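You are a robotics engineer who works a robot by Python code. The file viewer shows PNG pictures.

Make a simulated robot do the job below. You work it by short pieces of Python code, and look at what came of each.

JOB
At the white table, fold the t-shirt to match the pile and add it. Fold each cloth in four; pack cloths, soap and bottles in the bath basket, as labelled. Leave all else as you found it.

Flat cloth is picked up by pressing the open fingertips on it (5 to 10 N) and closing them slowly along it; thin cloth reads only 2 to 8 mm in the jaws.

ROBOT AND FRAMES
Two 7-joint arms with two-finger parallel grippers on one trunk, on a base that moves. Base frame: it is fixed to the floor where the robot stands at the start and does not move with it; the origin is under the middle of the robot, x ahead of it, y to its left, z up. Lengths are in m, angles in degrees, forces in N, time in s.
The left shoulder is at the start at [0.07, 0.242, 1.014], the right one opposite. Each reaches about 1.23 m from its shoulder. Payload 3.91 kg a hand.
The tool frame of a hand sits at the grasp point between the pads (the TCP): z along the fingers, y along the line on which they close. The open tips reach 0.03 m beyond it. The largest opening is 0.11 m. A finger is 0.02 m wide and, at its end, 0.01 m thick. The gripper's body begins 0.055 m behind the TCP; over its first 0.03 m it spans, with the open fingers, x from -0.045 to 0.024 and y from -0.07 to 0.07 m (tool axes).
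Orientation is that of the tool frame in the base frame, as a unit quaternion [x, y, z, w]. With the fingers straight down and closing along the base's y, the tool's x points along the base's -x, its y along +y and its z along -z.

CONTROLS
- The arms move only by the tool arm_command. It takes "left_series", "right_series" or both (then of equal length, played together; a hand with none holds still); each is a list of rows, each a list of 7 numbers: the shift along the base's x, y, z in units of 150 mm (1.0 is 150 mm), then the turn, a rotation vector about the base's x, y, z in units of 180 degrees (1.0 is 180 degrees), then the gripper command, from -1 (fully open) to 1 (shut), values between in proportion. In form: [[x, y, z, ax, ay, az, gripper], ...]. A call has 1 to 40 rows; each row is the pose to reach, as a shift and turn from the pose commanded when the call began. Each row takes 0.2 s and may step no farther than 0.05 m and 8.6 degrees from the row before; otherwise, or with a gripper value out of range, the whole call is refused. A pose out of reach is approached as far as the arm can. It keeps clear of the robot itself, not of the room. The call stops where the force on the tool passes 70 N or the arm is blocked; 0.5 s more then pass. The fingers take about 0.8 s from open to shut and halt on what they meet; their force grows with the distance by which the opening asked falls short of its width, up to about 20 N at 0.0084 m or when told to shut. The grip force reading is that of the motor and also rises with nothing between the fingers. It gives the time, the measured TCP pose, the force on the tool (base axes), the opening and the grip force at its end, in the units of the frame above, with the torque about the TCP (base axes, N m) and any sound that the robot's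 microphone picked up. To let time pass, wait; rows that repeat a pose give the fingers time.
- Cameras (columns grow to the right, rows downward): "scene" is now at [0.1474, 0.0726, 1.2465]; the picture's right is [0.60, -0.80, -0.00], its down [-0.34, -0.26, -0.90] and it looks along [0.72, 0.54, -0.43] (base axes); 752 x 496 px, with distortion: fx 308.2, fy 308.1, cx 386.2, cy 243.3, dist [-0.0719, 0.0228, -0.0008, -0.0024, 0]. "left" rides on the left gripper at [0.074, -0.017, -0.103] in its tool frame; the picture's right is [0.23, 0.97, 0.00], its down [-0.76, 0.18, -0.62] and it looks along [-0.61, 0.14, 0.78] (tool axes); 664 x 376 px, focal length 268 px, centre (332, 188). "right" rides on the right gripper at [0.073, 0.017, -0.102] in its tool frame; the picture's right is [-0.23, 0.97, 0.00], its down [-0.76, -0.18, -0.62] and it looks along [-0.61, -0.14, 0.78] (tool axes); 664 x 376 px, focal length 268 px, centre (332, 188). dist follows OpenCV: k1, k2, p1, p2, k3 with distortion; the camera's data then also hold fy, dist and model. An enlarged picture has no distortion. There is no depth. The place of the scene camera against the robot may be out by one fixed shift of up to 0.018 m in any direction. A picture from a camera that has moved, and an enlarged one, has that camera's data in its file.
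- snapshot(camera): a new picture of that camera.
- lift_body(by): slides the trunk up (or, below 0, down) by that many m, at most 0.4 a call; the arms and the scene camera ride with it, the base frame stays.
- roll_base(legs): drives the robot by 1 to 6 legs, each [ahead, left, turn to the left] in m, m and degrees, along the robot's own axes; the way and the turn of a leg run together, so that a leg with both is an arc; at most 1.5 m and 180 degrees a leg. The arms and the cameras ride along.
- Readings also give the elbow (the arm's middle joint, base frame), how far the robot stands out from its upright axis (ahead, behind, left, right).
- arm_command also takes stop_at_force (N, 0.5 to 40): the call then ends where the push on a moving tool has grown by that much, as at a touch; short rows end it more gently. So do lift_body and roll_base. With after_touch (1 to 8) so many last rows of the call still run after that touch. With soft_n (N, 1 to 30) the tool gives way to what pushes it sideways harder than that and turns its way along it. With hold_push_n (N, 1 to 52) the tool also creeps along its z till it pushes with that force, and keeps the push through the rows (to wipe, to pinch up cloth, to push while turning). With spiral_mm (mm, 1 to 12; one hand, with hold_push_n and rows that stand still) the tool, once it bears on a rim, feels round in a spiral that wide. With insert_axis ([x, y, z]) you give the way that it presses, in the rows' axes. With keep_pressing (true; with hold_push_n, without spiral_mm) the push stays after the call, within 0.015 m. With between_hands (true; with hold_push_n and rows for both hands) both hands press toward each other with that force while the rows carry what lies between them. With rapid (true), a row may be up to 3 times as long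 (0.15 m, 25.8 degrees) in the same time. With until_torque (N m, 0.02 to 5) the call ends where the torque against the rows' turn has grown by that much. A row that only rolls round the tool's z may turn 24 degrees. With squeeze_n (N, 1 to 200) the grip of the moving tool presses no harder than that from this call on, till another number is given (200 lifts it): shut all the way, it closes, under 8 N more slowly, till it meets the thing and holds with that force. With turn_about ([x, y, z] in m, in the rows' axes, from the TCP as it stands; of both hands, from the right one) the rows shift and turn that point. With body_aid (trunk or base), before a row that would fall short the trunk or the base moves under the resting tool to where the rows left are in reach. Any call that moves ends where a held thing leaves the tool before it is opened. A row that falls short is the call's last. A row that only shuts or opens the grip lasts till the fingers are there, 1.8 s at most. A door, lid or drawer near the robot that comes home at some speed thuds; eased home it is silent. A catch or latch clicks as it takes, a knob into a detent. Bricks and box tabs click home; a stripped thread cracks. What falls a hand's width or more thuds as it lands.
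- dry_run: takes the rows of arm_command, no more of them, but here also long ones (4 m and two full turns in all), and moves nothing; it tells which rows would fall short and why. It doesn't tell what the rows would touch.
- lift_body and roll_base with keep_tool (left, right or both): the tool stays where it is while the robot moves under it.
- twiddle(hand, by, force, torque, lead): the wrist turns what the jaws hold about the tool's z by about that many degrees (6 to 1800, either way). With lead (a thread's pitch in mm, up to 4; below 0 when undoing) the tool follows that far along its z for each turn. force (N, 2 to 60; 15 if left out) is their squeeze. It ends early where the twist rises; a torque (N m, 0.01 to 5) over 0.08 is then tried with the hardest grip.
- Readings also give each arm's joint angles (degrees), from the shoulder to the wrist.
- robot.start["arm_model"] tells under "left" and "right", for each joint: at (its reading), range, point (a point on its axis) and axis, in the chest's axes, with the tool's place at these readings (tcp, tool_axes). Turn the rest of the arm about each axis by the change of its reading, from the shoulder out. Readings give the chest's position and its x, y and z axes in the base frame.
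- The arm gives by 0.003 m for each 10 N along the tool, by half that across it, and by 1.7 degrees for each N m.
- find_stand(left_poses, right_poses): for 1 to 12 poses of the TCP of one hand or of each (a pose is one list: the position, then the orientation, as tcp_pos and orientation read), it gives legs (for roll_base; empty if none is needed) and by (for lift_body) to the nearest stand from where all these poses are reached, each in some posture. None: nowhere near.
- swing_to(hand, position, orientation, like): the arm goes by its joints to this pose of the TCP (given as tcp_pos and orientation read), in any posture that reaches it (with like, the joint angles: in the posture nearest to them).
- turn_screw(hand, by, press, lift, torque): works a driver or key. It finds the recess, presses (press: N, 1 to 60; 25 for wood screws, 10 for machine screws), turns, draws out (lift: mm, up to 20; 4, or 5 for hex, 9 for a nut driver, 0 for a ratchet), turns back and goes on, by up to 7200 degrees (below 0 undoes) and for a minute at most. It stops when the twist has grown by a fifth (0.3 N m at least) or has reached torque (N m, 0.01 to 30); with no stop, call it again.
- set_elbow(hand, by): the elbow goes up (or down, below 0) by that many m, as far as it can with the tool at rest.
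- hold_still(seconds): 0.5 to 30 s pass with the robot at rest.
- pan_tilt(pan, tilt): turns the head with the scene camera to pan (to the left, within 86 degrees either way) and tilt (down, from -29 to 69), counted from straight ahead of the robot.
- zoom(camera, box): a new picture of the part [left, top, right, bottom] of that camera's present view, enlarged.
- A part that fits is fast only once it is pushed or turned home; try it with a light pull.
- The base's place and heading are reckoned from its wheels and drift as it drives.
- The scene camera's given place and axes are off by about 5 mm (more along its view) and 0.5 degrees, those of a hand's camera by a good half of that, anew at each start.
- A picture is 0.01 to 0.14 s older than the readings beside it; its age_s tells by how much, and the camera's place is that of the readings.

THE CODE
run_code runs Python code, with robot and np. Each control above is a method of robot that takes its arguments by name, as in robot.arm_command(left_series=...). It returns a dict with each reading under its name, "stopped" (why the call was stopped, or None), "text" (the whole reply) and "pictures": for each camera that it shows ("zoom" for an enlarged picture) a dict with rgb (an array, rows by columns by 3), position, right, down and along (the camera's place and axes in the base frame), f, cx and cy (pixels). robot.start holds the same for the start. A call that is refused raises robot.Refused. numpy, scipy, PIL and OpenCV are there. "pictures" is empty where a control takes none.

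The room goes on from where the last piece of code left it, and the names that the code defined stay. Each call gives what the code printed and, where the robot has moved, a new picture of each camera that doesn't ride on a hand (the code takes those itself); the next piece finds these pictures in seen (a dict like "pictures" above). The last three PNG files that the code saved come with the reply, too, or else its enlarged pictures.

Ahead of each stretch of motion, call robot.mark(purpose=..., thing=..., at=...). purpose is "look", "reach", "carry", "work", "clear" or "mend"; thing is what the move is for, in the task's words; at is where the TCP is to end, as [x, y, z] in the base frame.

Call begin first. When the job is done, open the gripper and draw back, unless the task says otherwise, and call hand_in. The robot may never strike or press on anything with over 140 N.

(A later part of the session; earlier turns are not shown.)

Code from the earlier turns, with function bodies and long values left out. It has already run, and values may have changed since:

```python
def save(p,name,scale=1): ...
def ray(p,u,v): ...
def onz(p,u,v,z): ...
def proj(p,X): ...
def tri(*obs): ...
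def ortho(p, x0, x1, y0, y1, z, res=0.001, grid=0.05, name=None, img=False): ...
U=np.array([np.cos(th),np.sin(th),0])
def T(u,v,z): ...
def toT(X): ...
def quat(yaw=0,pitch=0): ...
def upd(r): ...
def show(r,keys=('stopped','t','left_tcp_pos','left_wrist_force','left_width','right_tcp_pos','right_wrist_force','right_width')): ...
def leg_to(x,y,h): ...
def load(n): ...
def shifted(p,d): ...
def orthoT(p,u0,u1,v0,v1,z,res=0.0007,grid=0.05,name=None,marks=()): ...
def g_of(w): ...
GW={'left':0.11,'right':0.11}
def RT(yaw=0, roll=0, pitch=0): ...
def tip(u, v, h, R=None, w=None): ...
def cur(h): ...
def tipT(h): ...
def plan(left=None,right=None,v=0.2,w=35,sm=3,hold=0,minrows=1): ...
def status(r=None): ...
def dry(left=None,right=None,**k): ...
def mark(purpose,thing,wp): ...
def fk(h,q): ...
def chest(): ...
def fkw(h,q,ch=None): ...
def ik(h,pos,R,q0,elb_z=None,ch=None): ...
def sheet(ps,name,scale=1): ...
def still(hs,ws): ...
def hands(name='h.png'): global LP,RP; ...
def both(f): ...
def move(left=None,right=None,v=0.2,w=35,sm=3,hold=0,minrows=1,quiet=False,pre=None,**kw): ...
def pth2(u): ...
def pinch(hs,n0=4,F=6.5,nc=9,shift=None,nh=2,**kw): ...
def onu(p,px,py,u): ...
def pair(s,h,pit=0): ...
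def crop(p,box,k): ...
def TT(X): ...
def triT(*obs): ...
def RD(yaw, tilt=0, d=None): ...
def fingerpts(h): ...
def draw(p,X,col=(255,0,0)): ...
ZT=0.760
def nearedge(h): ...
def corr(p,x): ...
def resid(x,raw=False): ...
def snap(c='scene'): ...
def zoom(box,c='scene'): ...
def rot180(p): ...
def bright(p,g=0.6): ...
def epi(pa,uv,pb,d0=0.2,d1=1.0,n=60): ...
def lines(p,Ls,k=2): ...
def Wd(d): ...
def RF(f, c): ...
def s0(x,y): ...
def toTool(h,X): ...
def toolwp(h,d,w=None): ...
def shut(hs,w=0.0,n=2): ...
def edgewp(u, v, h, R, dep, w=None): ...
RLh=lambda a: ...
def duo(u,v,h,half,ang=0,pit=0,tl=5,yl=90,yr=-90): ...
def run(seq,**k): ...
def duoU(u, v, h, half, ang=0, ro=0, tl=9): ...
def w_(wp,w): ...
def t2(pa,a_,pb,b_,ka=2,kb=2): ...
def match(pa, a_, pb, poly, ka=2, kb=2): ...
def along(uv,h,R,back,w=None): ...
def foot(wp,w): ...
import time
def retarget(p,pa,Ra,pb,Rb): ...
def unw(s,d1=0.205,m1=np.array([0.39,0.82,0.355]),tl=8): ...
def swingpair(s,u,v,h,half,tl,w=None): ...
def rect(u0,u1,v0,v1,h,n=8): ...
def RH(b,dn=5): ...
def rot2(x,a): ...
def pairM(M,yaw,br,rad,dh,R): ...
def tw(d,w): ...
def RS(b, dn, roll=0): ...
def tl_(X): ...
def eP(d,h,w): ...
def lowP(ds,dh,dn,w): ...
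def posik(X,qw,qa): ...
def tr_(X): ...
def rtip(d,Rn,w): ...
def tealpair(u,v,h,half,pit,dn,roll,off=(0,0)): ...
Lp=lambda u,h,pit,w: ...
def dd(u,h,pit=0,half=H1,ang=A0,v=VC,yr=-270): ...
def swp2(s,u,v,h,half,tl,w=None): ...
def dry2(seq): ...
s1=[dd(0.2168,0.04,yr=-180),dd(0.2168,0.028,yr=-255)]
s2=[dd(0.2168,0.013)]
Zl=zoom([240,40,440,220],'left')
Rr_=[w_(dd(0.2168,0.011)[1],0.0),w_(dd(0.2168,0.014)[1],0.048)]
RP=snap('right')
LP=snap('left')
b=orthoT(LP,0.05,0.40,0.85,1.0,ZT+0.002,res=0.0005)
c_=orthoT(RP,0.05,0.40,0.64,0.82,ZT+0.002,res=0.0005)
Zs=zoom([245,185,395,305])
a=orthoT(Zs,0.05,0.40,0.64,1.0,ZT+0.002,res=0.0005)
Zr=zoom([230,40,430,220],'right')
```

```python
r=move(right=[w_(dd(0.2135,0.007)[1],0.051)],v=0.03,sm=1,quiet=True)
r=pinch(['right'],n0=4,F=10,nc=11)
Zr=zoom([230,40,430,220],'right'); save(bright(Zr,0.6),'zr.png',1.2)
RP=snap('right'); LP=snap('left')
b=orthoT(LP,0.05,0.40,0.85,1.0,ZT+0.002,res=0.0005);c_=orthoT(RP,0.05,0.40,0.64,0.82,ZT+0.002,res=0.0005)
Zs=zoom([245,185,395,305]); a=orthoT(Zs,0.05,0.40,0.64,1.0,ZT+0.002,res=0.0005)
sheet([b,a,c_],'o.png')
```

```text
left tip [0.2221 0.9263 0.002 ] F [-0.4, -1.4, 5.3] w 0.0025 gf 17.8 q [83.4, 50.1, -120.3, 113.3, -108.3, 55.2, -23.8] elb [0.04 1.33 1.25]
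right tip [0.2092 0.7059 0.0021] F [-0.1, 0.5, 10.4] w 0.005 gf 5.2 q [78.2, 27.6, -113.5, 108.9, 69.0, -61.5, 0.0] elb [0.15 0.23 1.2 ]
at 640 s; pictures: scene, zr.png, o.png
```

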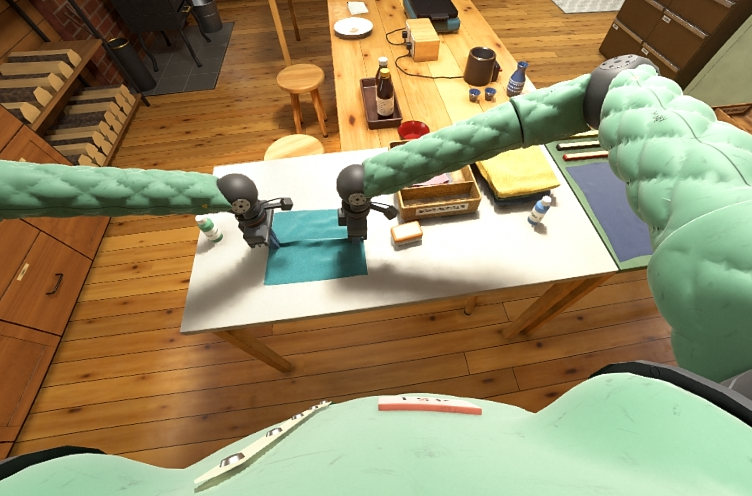

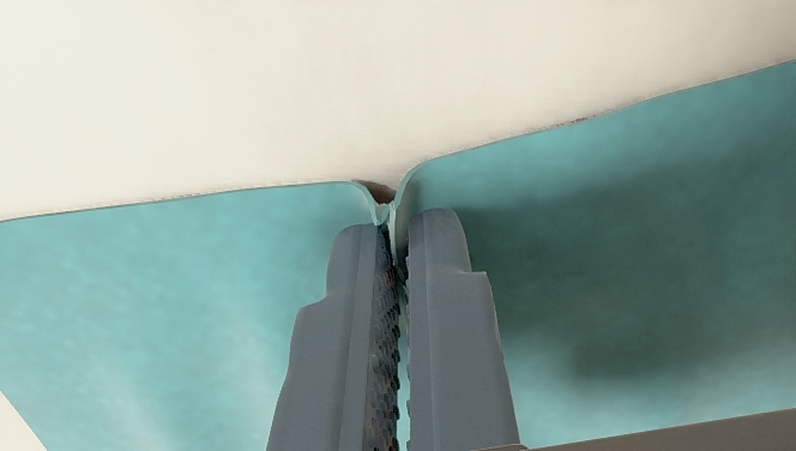

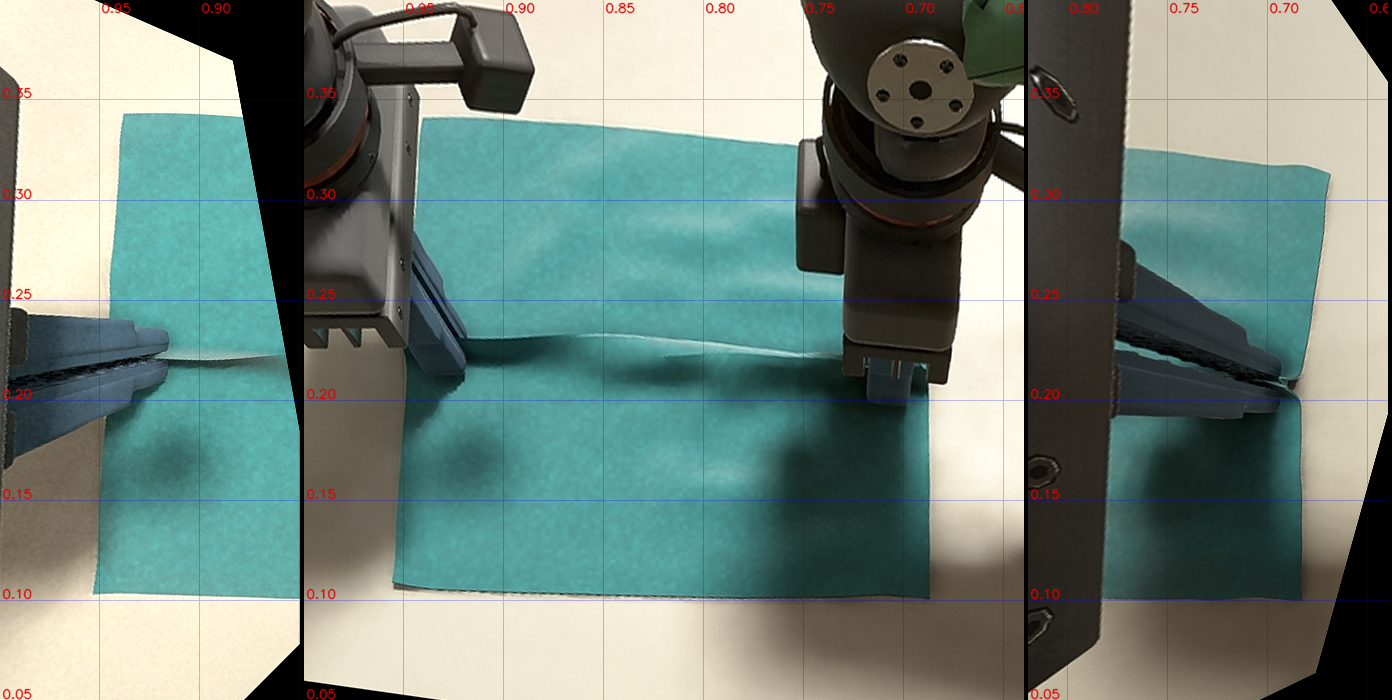

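```python
r=upd(robot.arm_command(right_series=[[0,0,0,0,0,0,g_of(0.012)],[0,0,0,0,0,0,1.0]])); GW['right']=0; status(r)
Zr=zoom([270,90,390,190],'right'); save(bright(Zr,0.6),'zr.png',1.2)
```

```text
left tip [0.2222 0.9263 0.002 ] F [-0.7, -1.5, 5.3] w 0.0025 gf 17.9 q [83.4, 50.2, -120.3, 113.4, -108.3, 55.2, -23.7] elb [0.04 1.33 1.25]
right tip [0.2089 0.7056 0.0026] F [0.7, 1.2, 3.3] w 0.0032 gf 3.8 q [78.3, 27.6, -113.4, 109.0, 69.2, -61.7, -0.1] elb [0.15 0.23 1.2 ]
at 646 s; pictures: scene, zr.png
```

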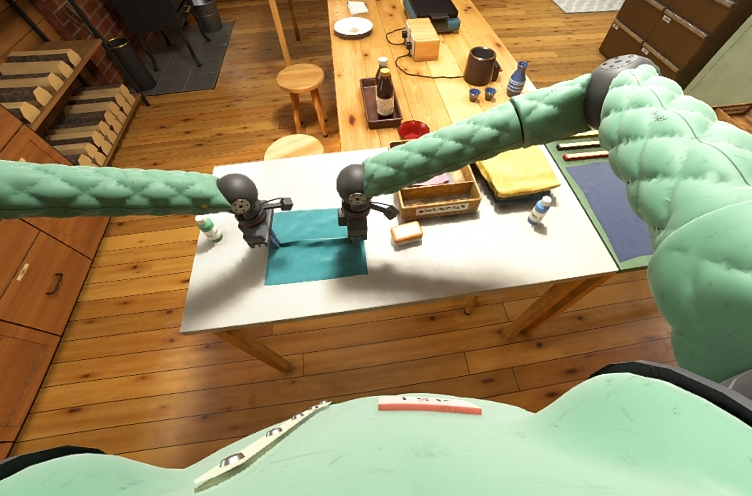

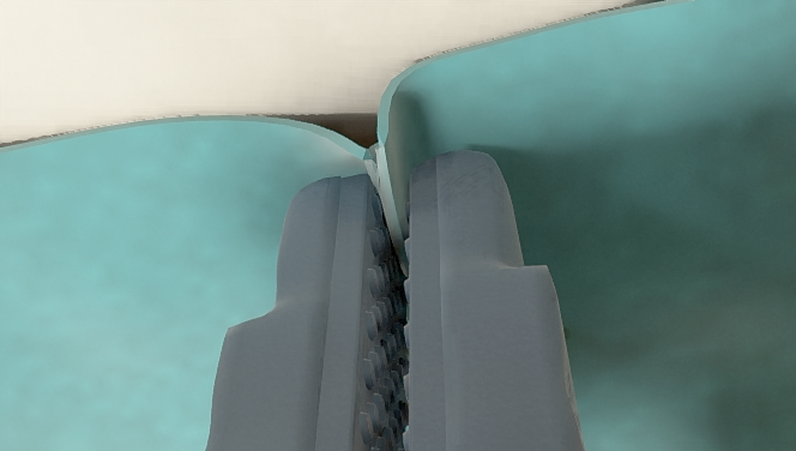

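```python
VC=0.816
s=[dd(0.214,0.02,half=0.1107,ang=-3),dd(0.20,0.065,half=0.111,ang=-2)]
mark('work','teal cloth',s[-1][0])
r=run(s,v=0.06,sm=2)
Zl=zoom([270,90,400,190],'left');Zr=zoom([270,90,400,190],'right'); sheet([bright(Zl,0.6),bright(Zr,0.6)],'h.png')
Zs=zoom([245,185,395,305]); save(bright(Zs,0.6),'z.png',1.3)
```

```text
left tip [0.2036 0.9279 0.0624] F [-0.3, -0.2, -1.1] w 0.0025 gf 17.6 q [87.7, 53.6, -119.3, 119.7, -106.4, 59.1, -21.7] elb [0.02 1.35 1.28]
right tip [0.1958 0.7058 0.0614] F [0.7, 0.6, 1.4] w 0.0032 gf 4.3 q [82.2, 28.9, -112.0, 114.7, 70.7, -65.2, 2.9] elb [0.15 0.22 1.23]
at 648 s; pictures: scene, h.png, z.png
```

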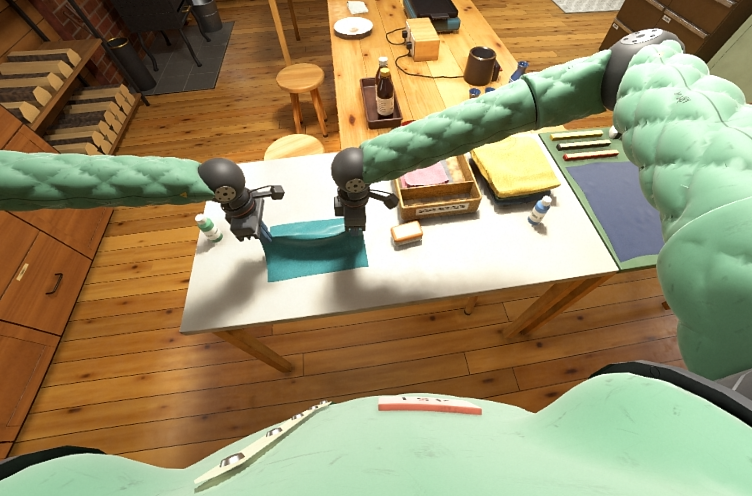

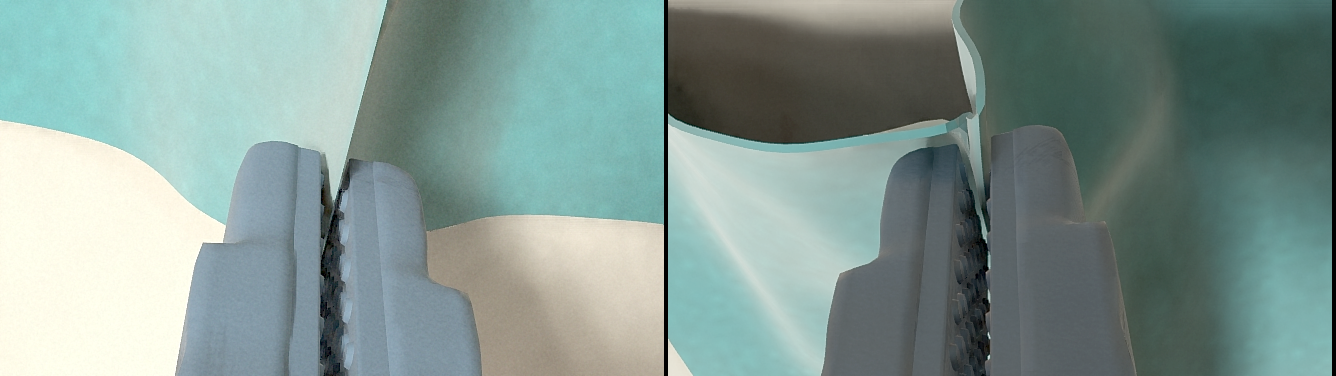

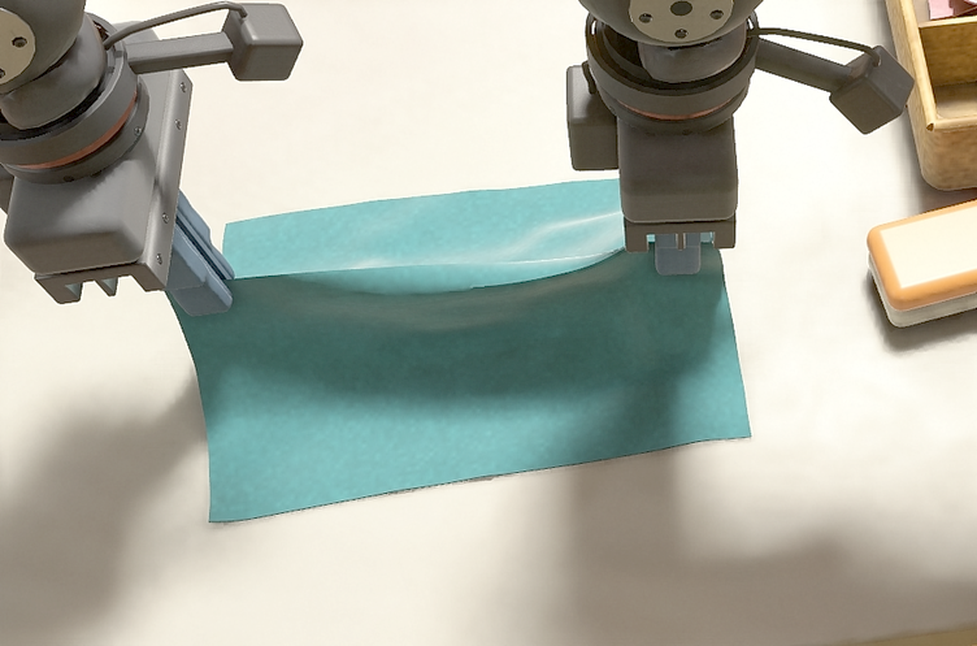

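```python
s=[dd(0.17,0.115,half=0.111,ang=-1),dd(0.15,0.15,half=0.111,ang=0)]
mark('work','teal cloth',s[-1][0])
r=run(s,v=0.08,sm=2)
time.sleep(1.0)
Zl=zoom([220,30,460,220],'left');Zr=zoom([220,0,460,200],'right'); sheet([bright(Zl,0.6),bright(Zr,0.6)],'h.png')
Zs=zoom([235,185,385,305]); save(bright(Zs,0.5),'z.png',1.5)
```

```text
left tip [0.15   0.9273 0.1502] F [-0.2, 0.2, -1.0] w 0.0025 gf 18.0 q [93.8, 58.8, -117.6, 130.6, -103.6, 65.9, -16.6] elb [-0.02  1.38  1.31]
right tip [0.1503 0.7056 0.1501] F [-0.1, 1.0, 1.1] w 0.0032 gf 4.5 q [87.7, 31.0, -109.1, 123.9, 76.0, -69.2, 4.9] elb [0.15 0.2  1.28]
at 651 s; pictures: scene, h.png, z.png
```

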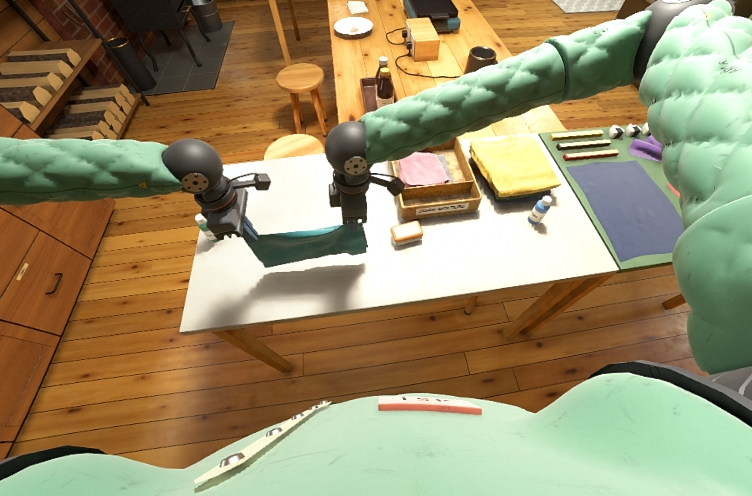

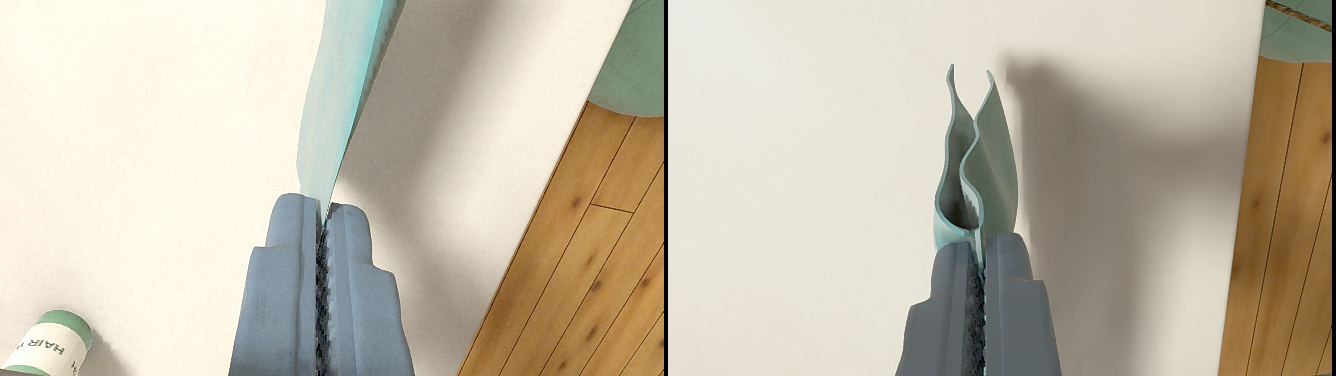

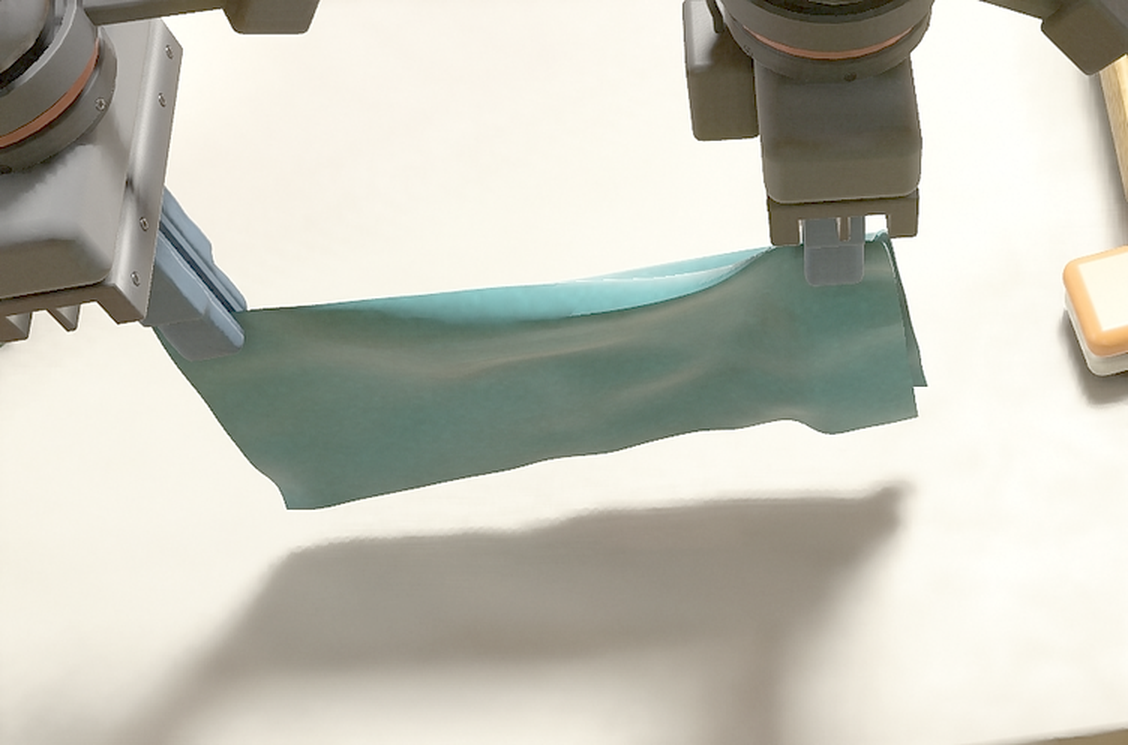

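```python
def d0(u,h,pit=0,half=0.111): return dd(u,h,pit,half,0)
s=[d0(0.152,0.124),d0(0.19,0.104,-4),d0(0.281,0.022,-18),d0(0.305,0.008,-24)]
mark('work','teal cloth',s[-1][0])
r=run(s,v=[0.07,0.07,0.09,0.06],sm=2,w=25)
Zl=zoom([120,0,520,240],'left');Zr=zoom([150,0,550,240],'right'); sheet([bright(Zl,0.7),bright(Zr,0.7)],'h.png')
Zs=zoom([235,170,385,290]); save(bright(Zs,0.6),'z.png',1.5)
```

```text
left tip [0.3043 0.9277 0.0075] F [-0.5, -0.1, -1.0] w 0.0025 gf 17.9 q [81.8, 40.8, -114.9, 90.3, -74.9, 71.7, -45.3] elb [0.09 1.27 1.23]
right tip [0.3047 0.7053 0.0085] F [-0.1, 0.4, 2.2] w 0.0032 gf 3.9 q [75.7, 22.4, -105.8, 84.3, 102.3, -74.3, -30.8] elb [0.16 0.28 1.17]
at 655 s; pictures: scene, h.png, z.png
```

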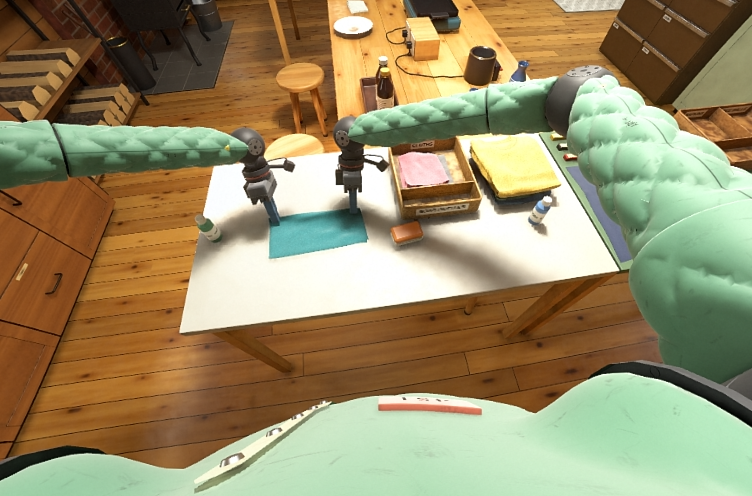

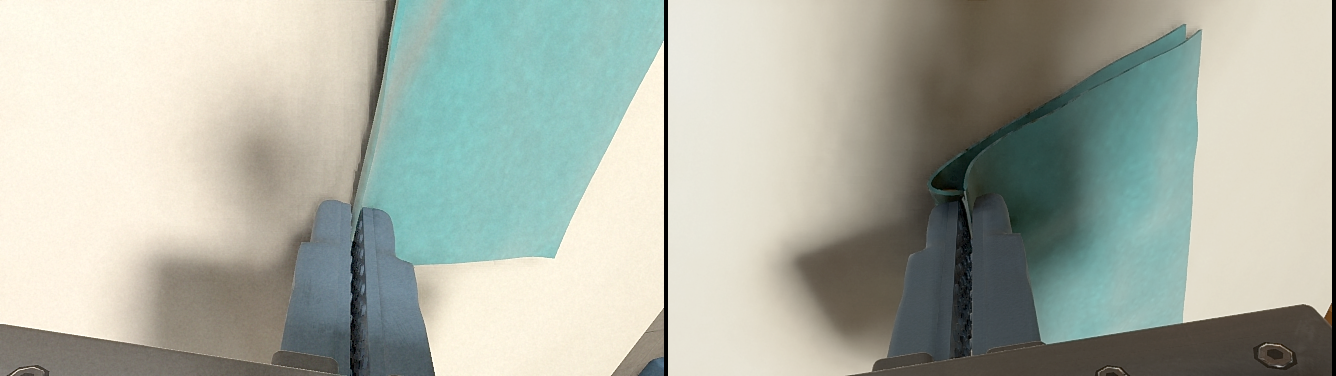

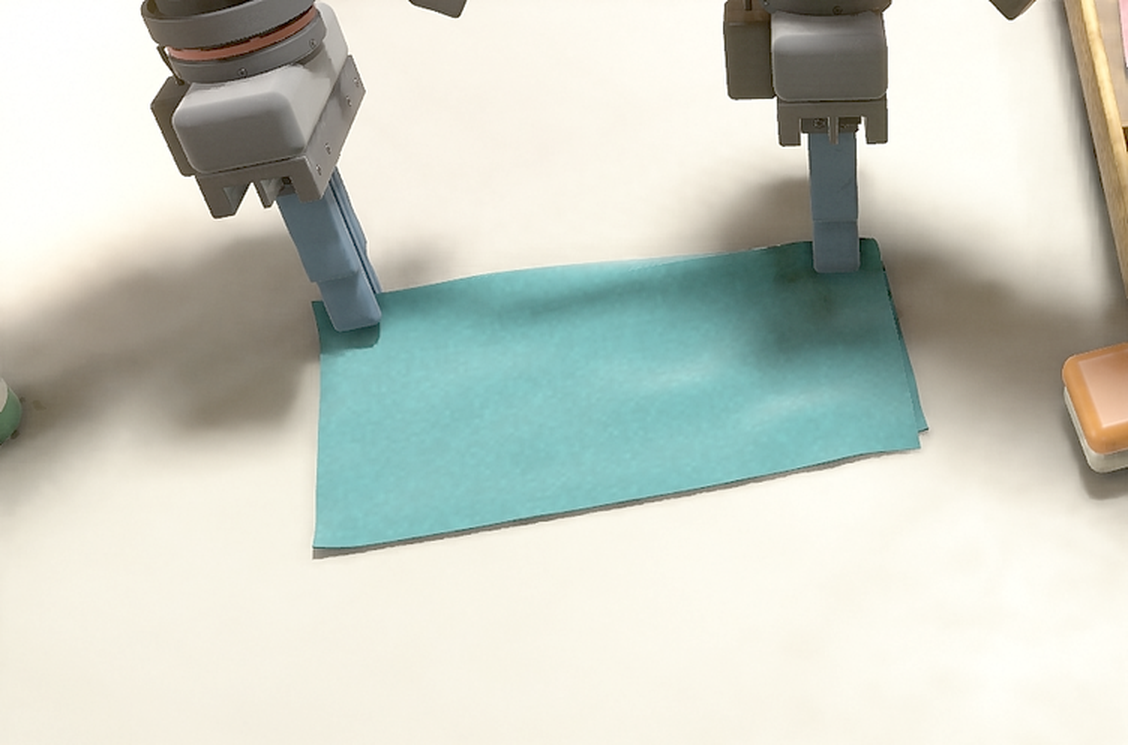

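```python
s=[tuple(w_(x,0.018) for x in d0(0.316,0.021,-24)),tuple(w_(x,0.024) for x in d0(0.322,0.05,-18)),
   swp2(0.3,.292,0.815,.07,.108,7,0.035),swp2(0.6,.268,0.815,.07,.098,9,0.045),swp2(0.85,.256,0.815,.06,.075,9,0.053),swp2(1.0,.253,0.815,.042,.052,9,0.056)]
dry([a for a,b in s],[b for a,b in s],v=0.12,w=35)
mark('reach','teal cloth',s[-1][0])
r=run(s,v=[0.05,0.08,0.12,0.12,0.12,0.1],w=35,pre=0.016)
LP=snap('left');RP=snap('right')
b=orthoT(LP,0.15,0.36,0.65,0.98,ZT+0.004,res=0.0005);c_=orthoT(RP,0.15,0.36,0.65,0.98,ZT+0.004,res=0.0005)
sheet([b,c_],'o.png'); sheet([LP,RP],'h.png')
```

```text
19 rows: every row is in reach
left tip [0.2015 0.8145 0.0425] F [-0.6, -0.1, -0.6] w 0.0554 gf 0.0 q [89.0, 37.5, -124.5, 120.8, -121.3, 60.9, -85.4] elb [0.12 1.24 1.28]
right tip [0.3045 0.8147 0.0415] F [-0.2, 1.1, 2.8] w 0.0554 gf 0.0 q [80.3, 12.8, -108.3, 87.1, 90.1, -71.4, -105.9] elb [0.19 0.37 1.21]
at 664 s; pictures: scene, o.png, h.png
```

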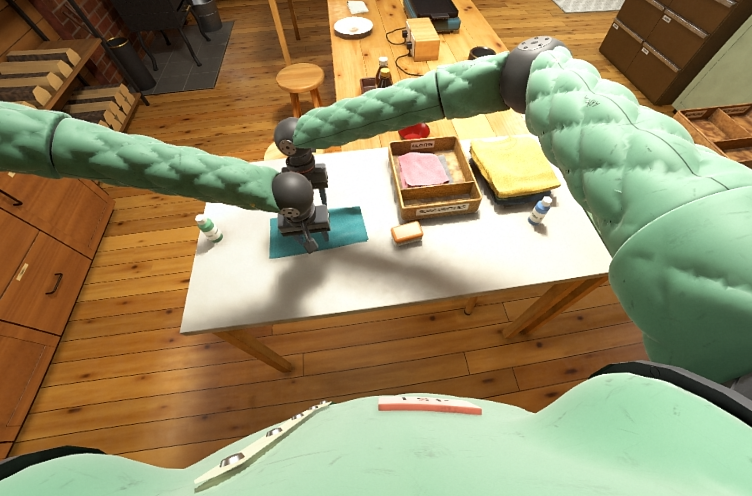

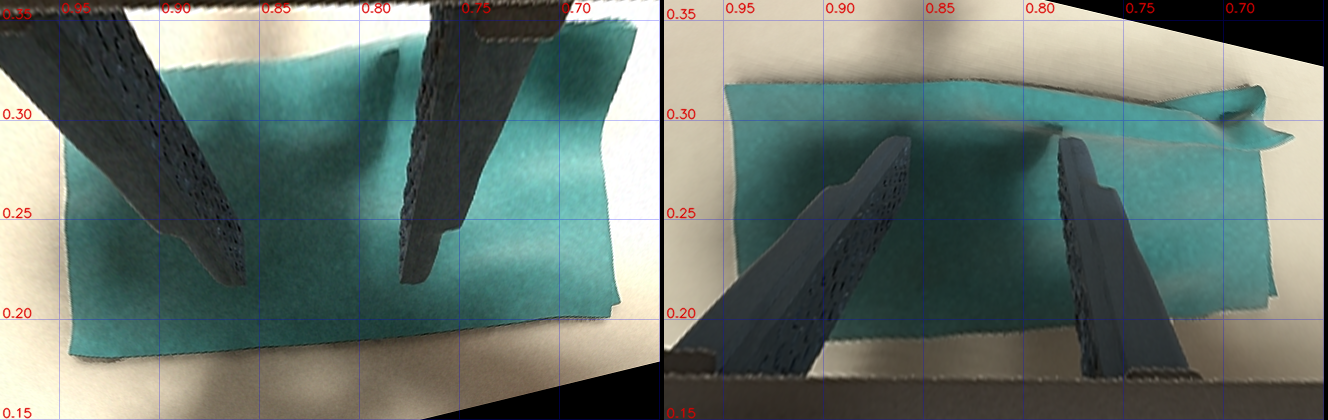

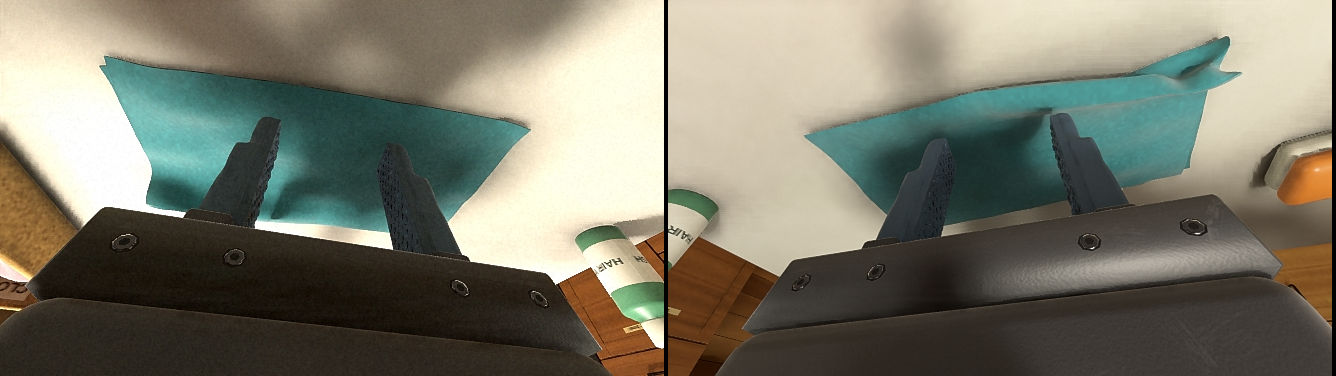

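```python
Zr=zoom([380,15,600,190],'right'); save(bright(Zr,0.7),'zr.png',2)
Zs=zoom([320,195,385,255]); save(bright(Zs,0.55),'z.png',1.5)
Zl=zoom([80,40,320,240],'left'); save(bright(Zl,0.55),'zl.png',1.5)
```

```text
at 664 s; pictures: zr.png, z.png, zl.png
```

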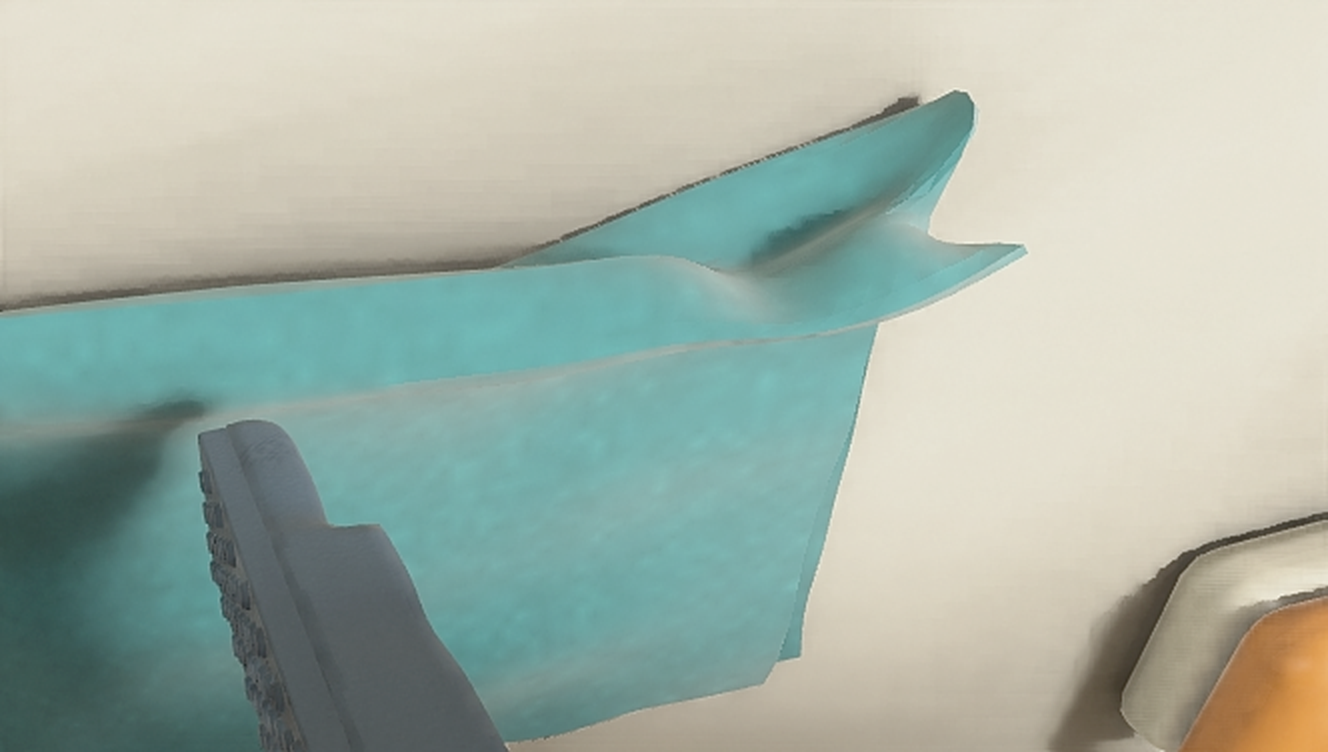

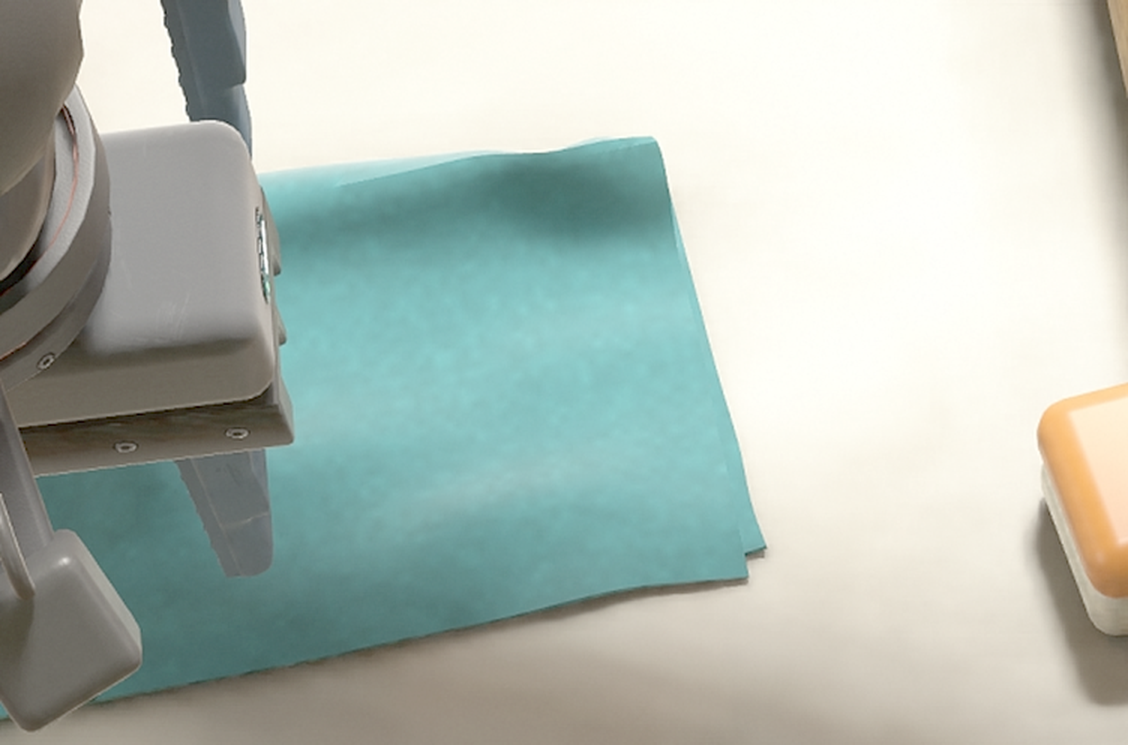

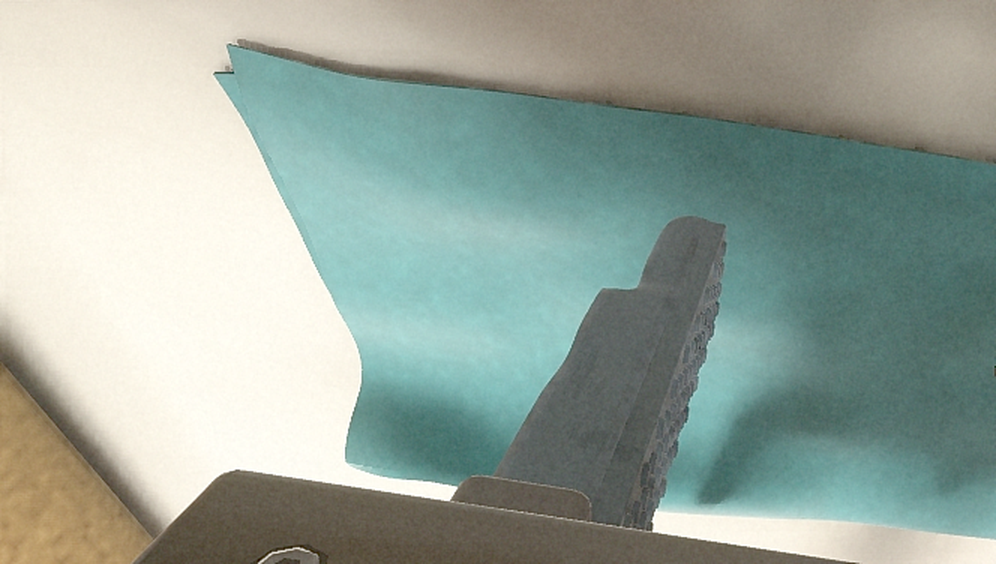

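```python
print('ridge1 end',t2(Zs,(655,139),Zr,(1026,251),1.5,2))
r1=[(1026,251),(950,292),(880,322),(780,338),(680,348),(540,370),(400,386),(250,408),(0,432)]
for a in [(620,145),(560,151),(500,154),(440,163),(380,177),(340,186)]:
    print(a,match(Zs,a,Zr,r1,1.5,2))
for a in [(960,92),(850,130),(700,185),(520,262)]:
    print('r2',a,TT(onz(Zr,a[0]/2,a[1]/2,ZT+0.005)))
for a in [(660,257),(400,275),(100,302)]:
    print('r2b',a,TT(onz(Zr,a[0]/2,a[1]/2,ZT+0.006)))
for a in [(748,577),(765,547)]: print(TT(onz(Zs,a[0]/1.5,a[1]/1.5,ZT+0.003)))
```

```text
ridge1 end (array([0.3079, 0.6865, 0.0288]), [0.0008, 0.0008])
(620, 145) (array([0.3054, 0.6954, 0.0305]), np.float64(0.0), array([937., 297.]))
(560, 151) (array([0.3048, 0.7091, 0.0315]), np.float64(0.0), array([818., 332.]))
(500, 154) (array([0.3061, 0.7228, 0.0313]), np.float64(0.0001), array([703., 346.]))
(440, 163) (array([0.3065, 0.7369, 0.03  ]), np.float64(0.0002), array([579., 364.]))
(380, 177) (array([0.3064, 0.7508, 0.0276]), np.float64(0.0002), array([461., 379.]))
(340, 186) (array([0.3064, 0.7604, 0.0259]), np.float64(0.0001), array([381., 389.]))
r2 (960, 92) [0.3173 0.6829 0.005 ]
r2 (850, 130) [0.3157 0.6954 0.005 ]
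r2 (700, 185) [0.3129 0.7132 0.005 ]
r2 (520, 262) [0.3077 0.7359 0.005 ]
r2b (660, 257) [0.3043 0.7171 0.006 ]
r2b (400, 275) [0.3105 0.7527 0.006 ]
r2b (100, 302) [0.3167 0.7942 0.006 ]
[0.2018 0.6783 0.003 ]
[0.2091 0.6737 0.003 ]
at 664 s; pictures: none, as the robot has not moved
```

```python
RRd=cur('right')[1]
Rr_=[tip(0.296,0.745,0.046,RRd,0.04),tip(0.295,0.722,0.036,RRd,0.036),tip(0.306,0.722,0.018,RRd,0.036),tip(0.316,0.722,0.0052,RRd,0.036)]
mark('mend','teal cloth',Rr_[-1])
r=move(right=Rr_,v=[0.1,0.06,0.04,0.03],sm=2,hold=2)
Zr=zoom([200,15,480,220],'right'); save(bright(Zr,0.7),'zr.png',1.5)
Zs=zoom([255,185,385,275]); save(bright(Zs,0.55),'z.png',1.5)
```

```text
left tip [0.2016 0.8146 0.0422] F [-0.9, -0.3, -0.7] w 0.0554 gf 0.0 q [88.9, 37.6, -124.6, 120.8, -121.4, 60.8, -85.4] elb [0.12 1.24 1.28]
right tip [0.3162 0.7217 0.0052] F [-0.1, 1.6, 2.8] w 0.0367 gf 0.0 q [78.7, 20.4, -109.8, 89.3, 87.5, -69.3, -110.5] elb [0.17 0.3  1.2 ]
at 667 s; pictures: scene, zr.png, z.png
```

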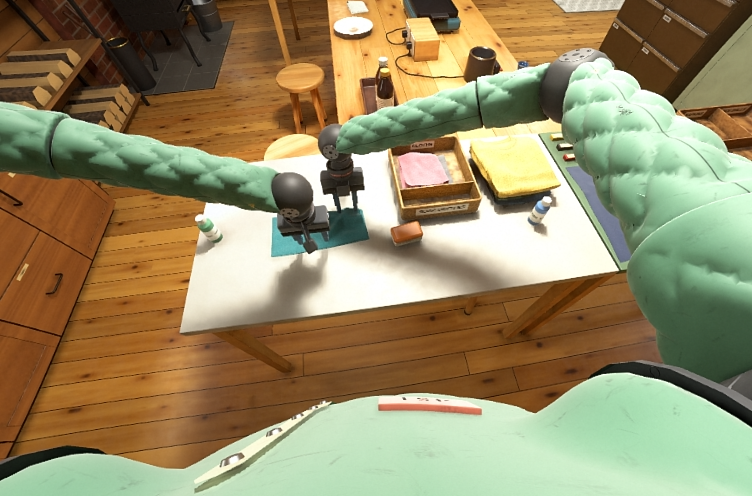

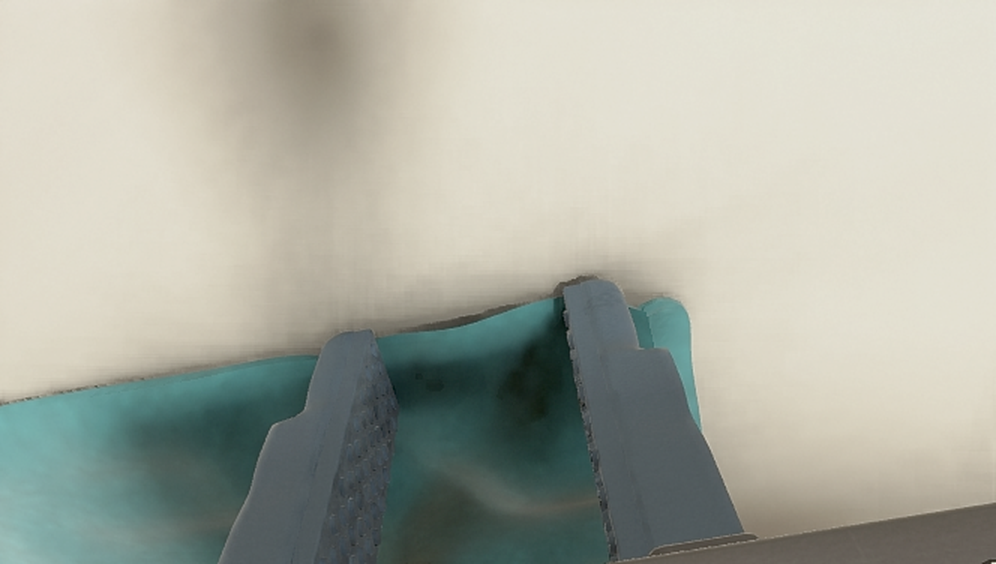

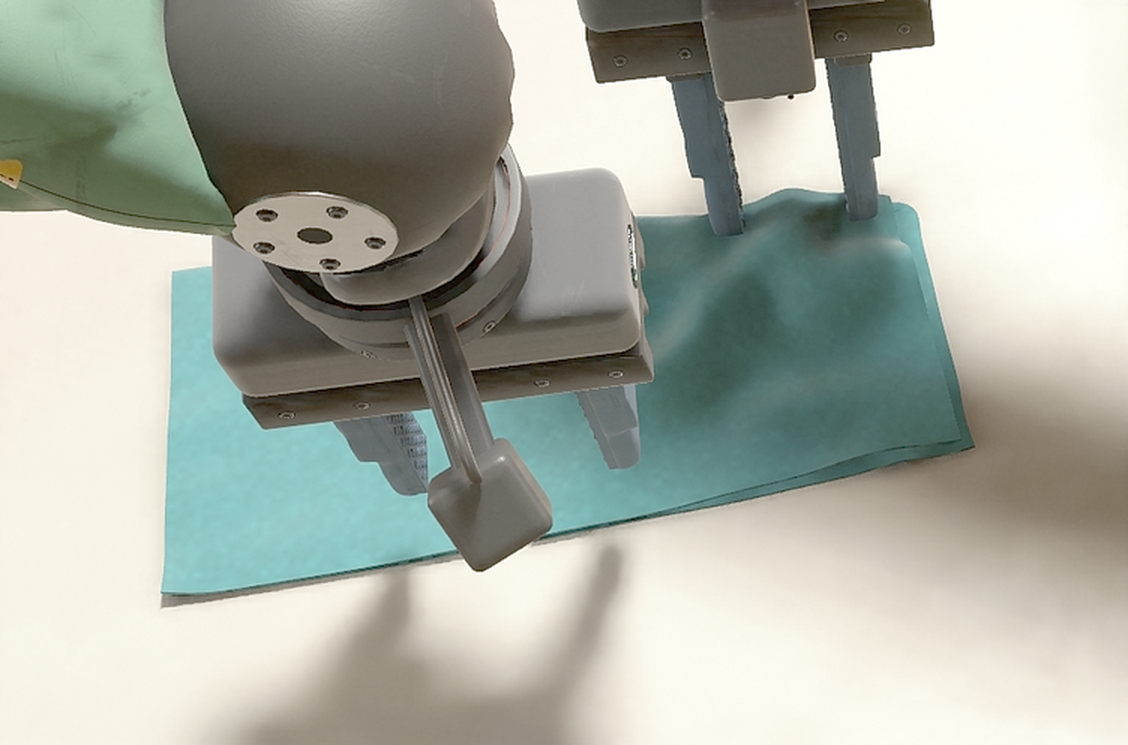

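```python
d_=U*0.004/0.15
rows=[[float(x) for x in d_*k]+[0,0,0,g_of(0.036)] for k in(0.5,1,1,1)]
r=upd(robot.arm_command(right_series=rows,hold_push_n=9)); status(r)
Rr_=[tip(0.321,0.728,0.034,RRd,0.04),tip(0.312,0.775,0.05,RRd,0.05),tip(0.308,0.812,0.042,RRd,0.056)]
mark('reach','teal cloth',Rr_[-1])
r=move(right=Rr_,v=[0.06,0.1,0.1],sm=2)
LP=snap('left');RP=snap('right')
b=orthoT(LP,0.15,0.36,0.65,0.98,ZT+0.004,res=0.0005);c_=orthoT(RP,0.15,0.36,0.65,0.98,ZT+0.004,res=0.0005)
sheet([b,c_],'o.png')
Zr=zoom([120,15,600,240],'right'); save(bright(Zr,0.7),'zr.png',2)
Zs=zoom([255,185,385,275]); save(bright(Zs,0.55),'z.png',1.5)
```

```text
left tip [0.2014 0.8147 0.0425] F [-0.5, 0.0, -0.7] w 0.0554 gf 0.1 q [88.9, 37.6, -124.6, 120.7, -121.3, 60.8, -85.4] elb [0.12 1.24 1.28]
right tip [0.32   0.7217 0.003 ] F [-0.9, 1.1, 8.0] w 0.0364 gf 0.1 q [78.5, 20.1, -109.7, 88.4, 87.6, -69.4, -111.0] elb [0.17 0.3  1.2 ]
left tip [0.2016 0.8146 0.0424] F [-0.5, -0.2, -0.8] w 0.0554 gf 0.1 q [89.0, 37.6, -124.5, 120.8, -121.3, 60.9, -85.3] elb [0.12 1.24 1.28]
right tip [0.3081 0.8124 0.0393] F [-0.2, 1.1, 2.1] w 0.0547 gf 0.0 q [79.3, 13.2, -107.1, 86.6, 89.5, -72.0, -106.7] elb [0.19 0.36 1.2 ]
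at 671 s; pictures: scene, o.png, zr.png, z.png
```

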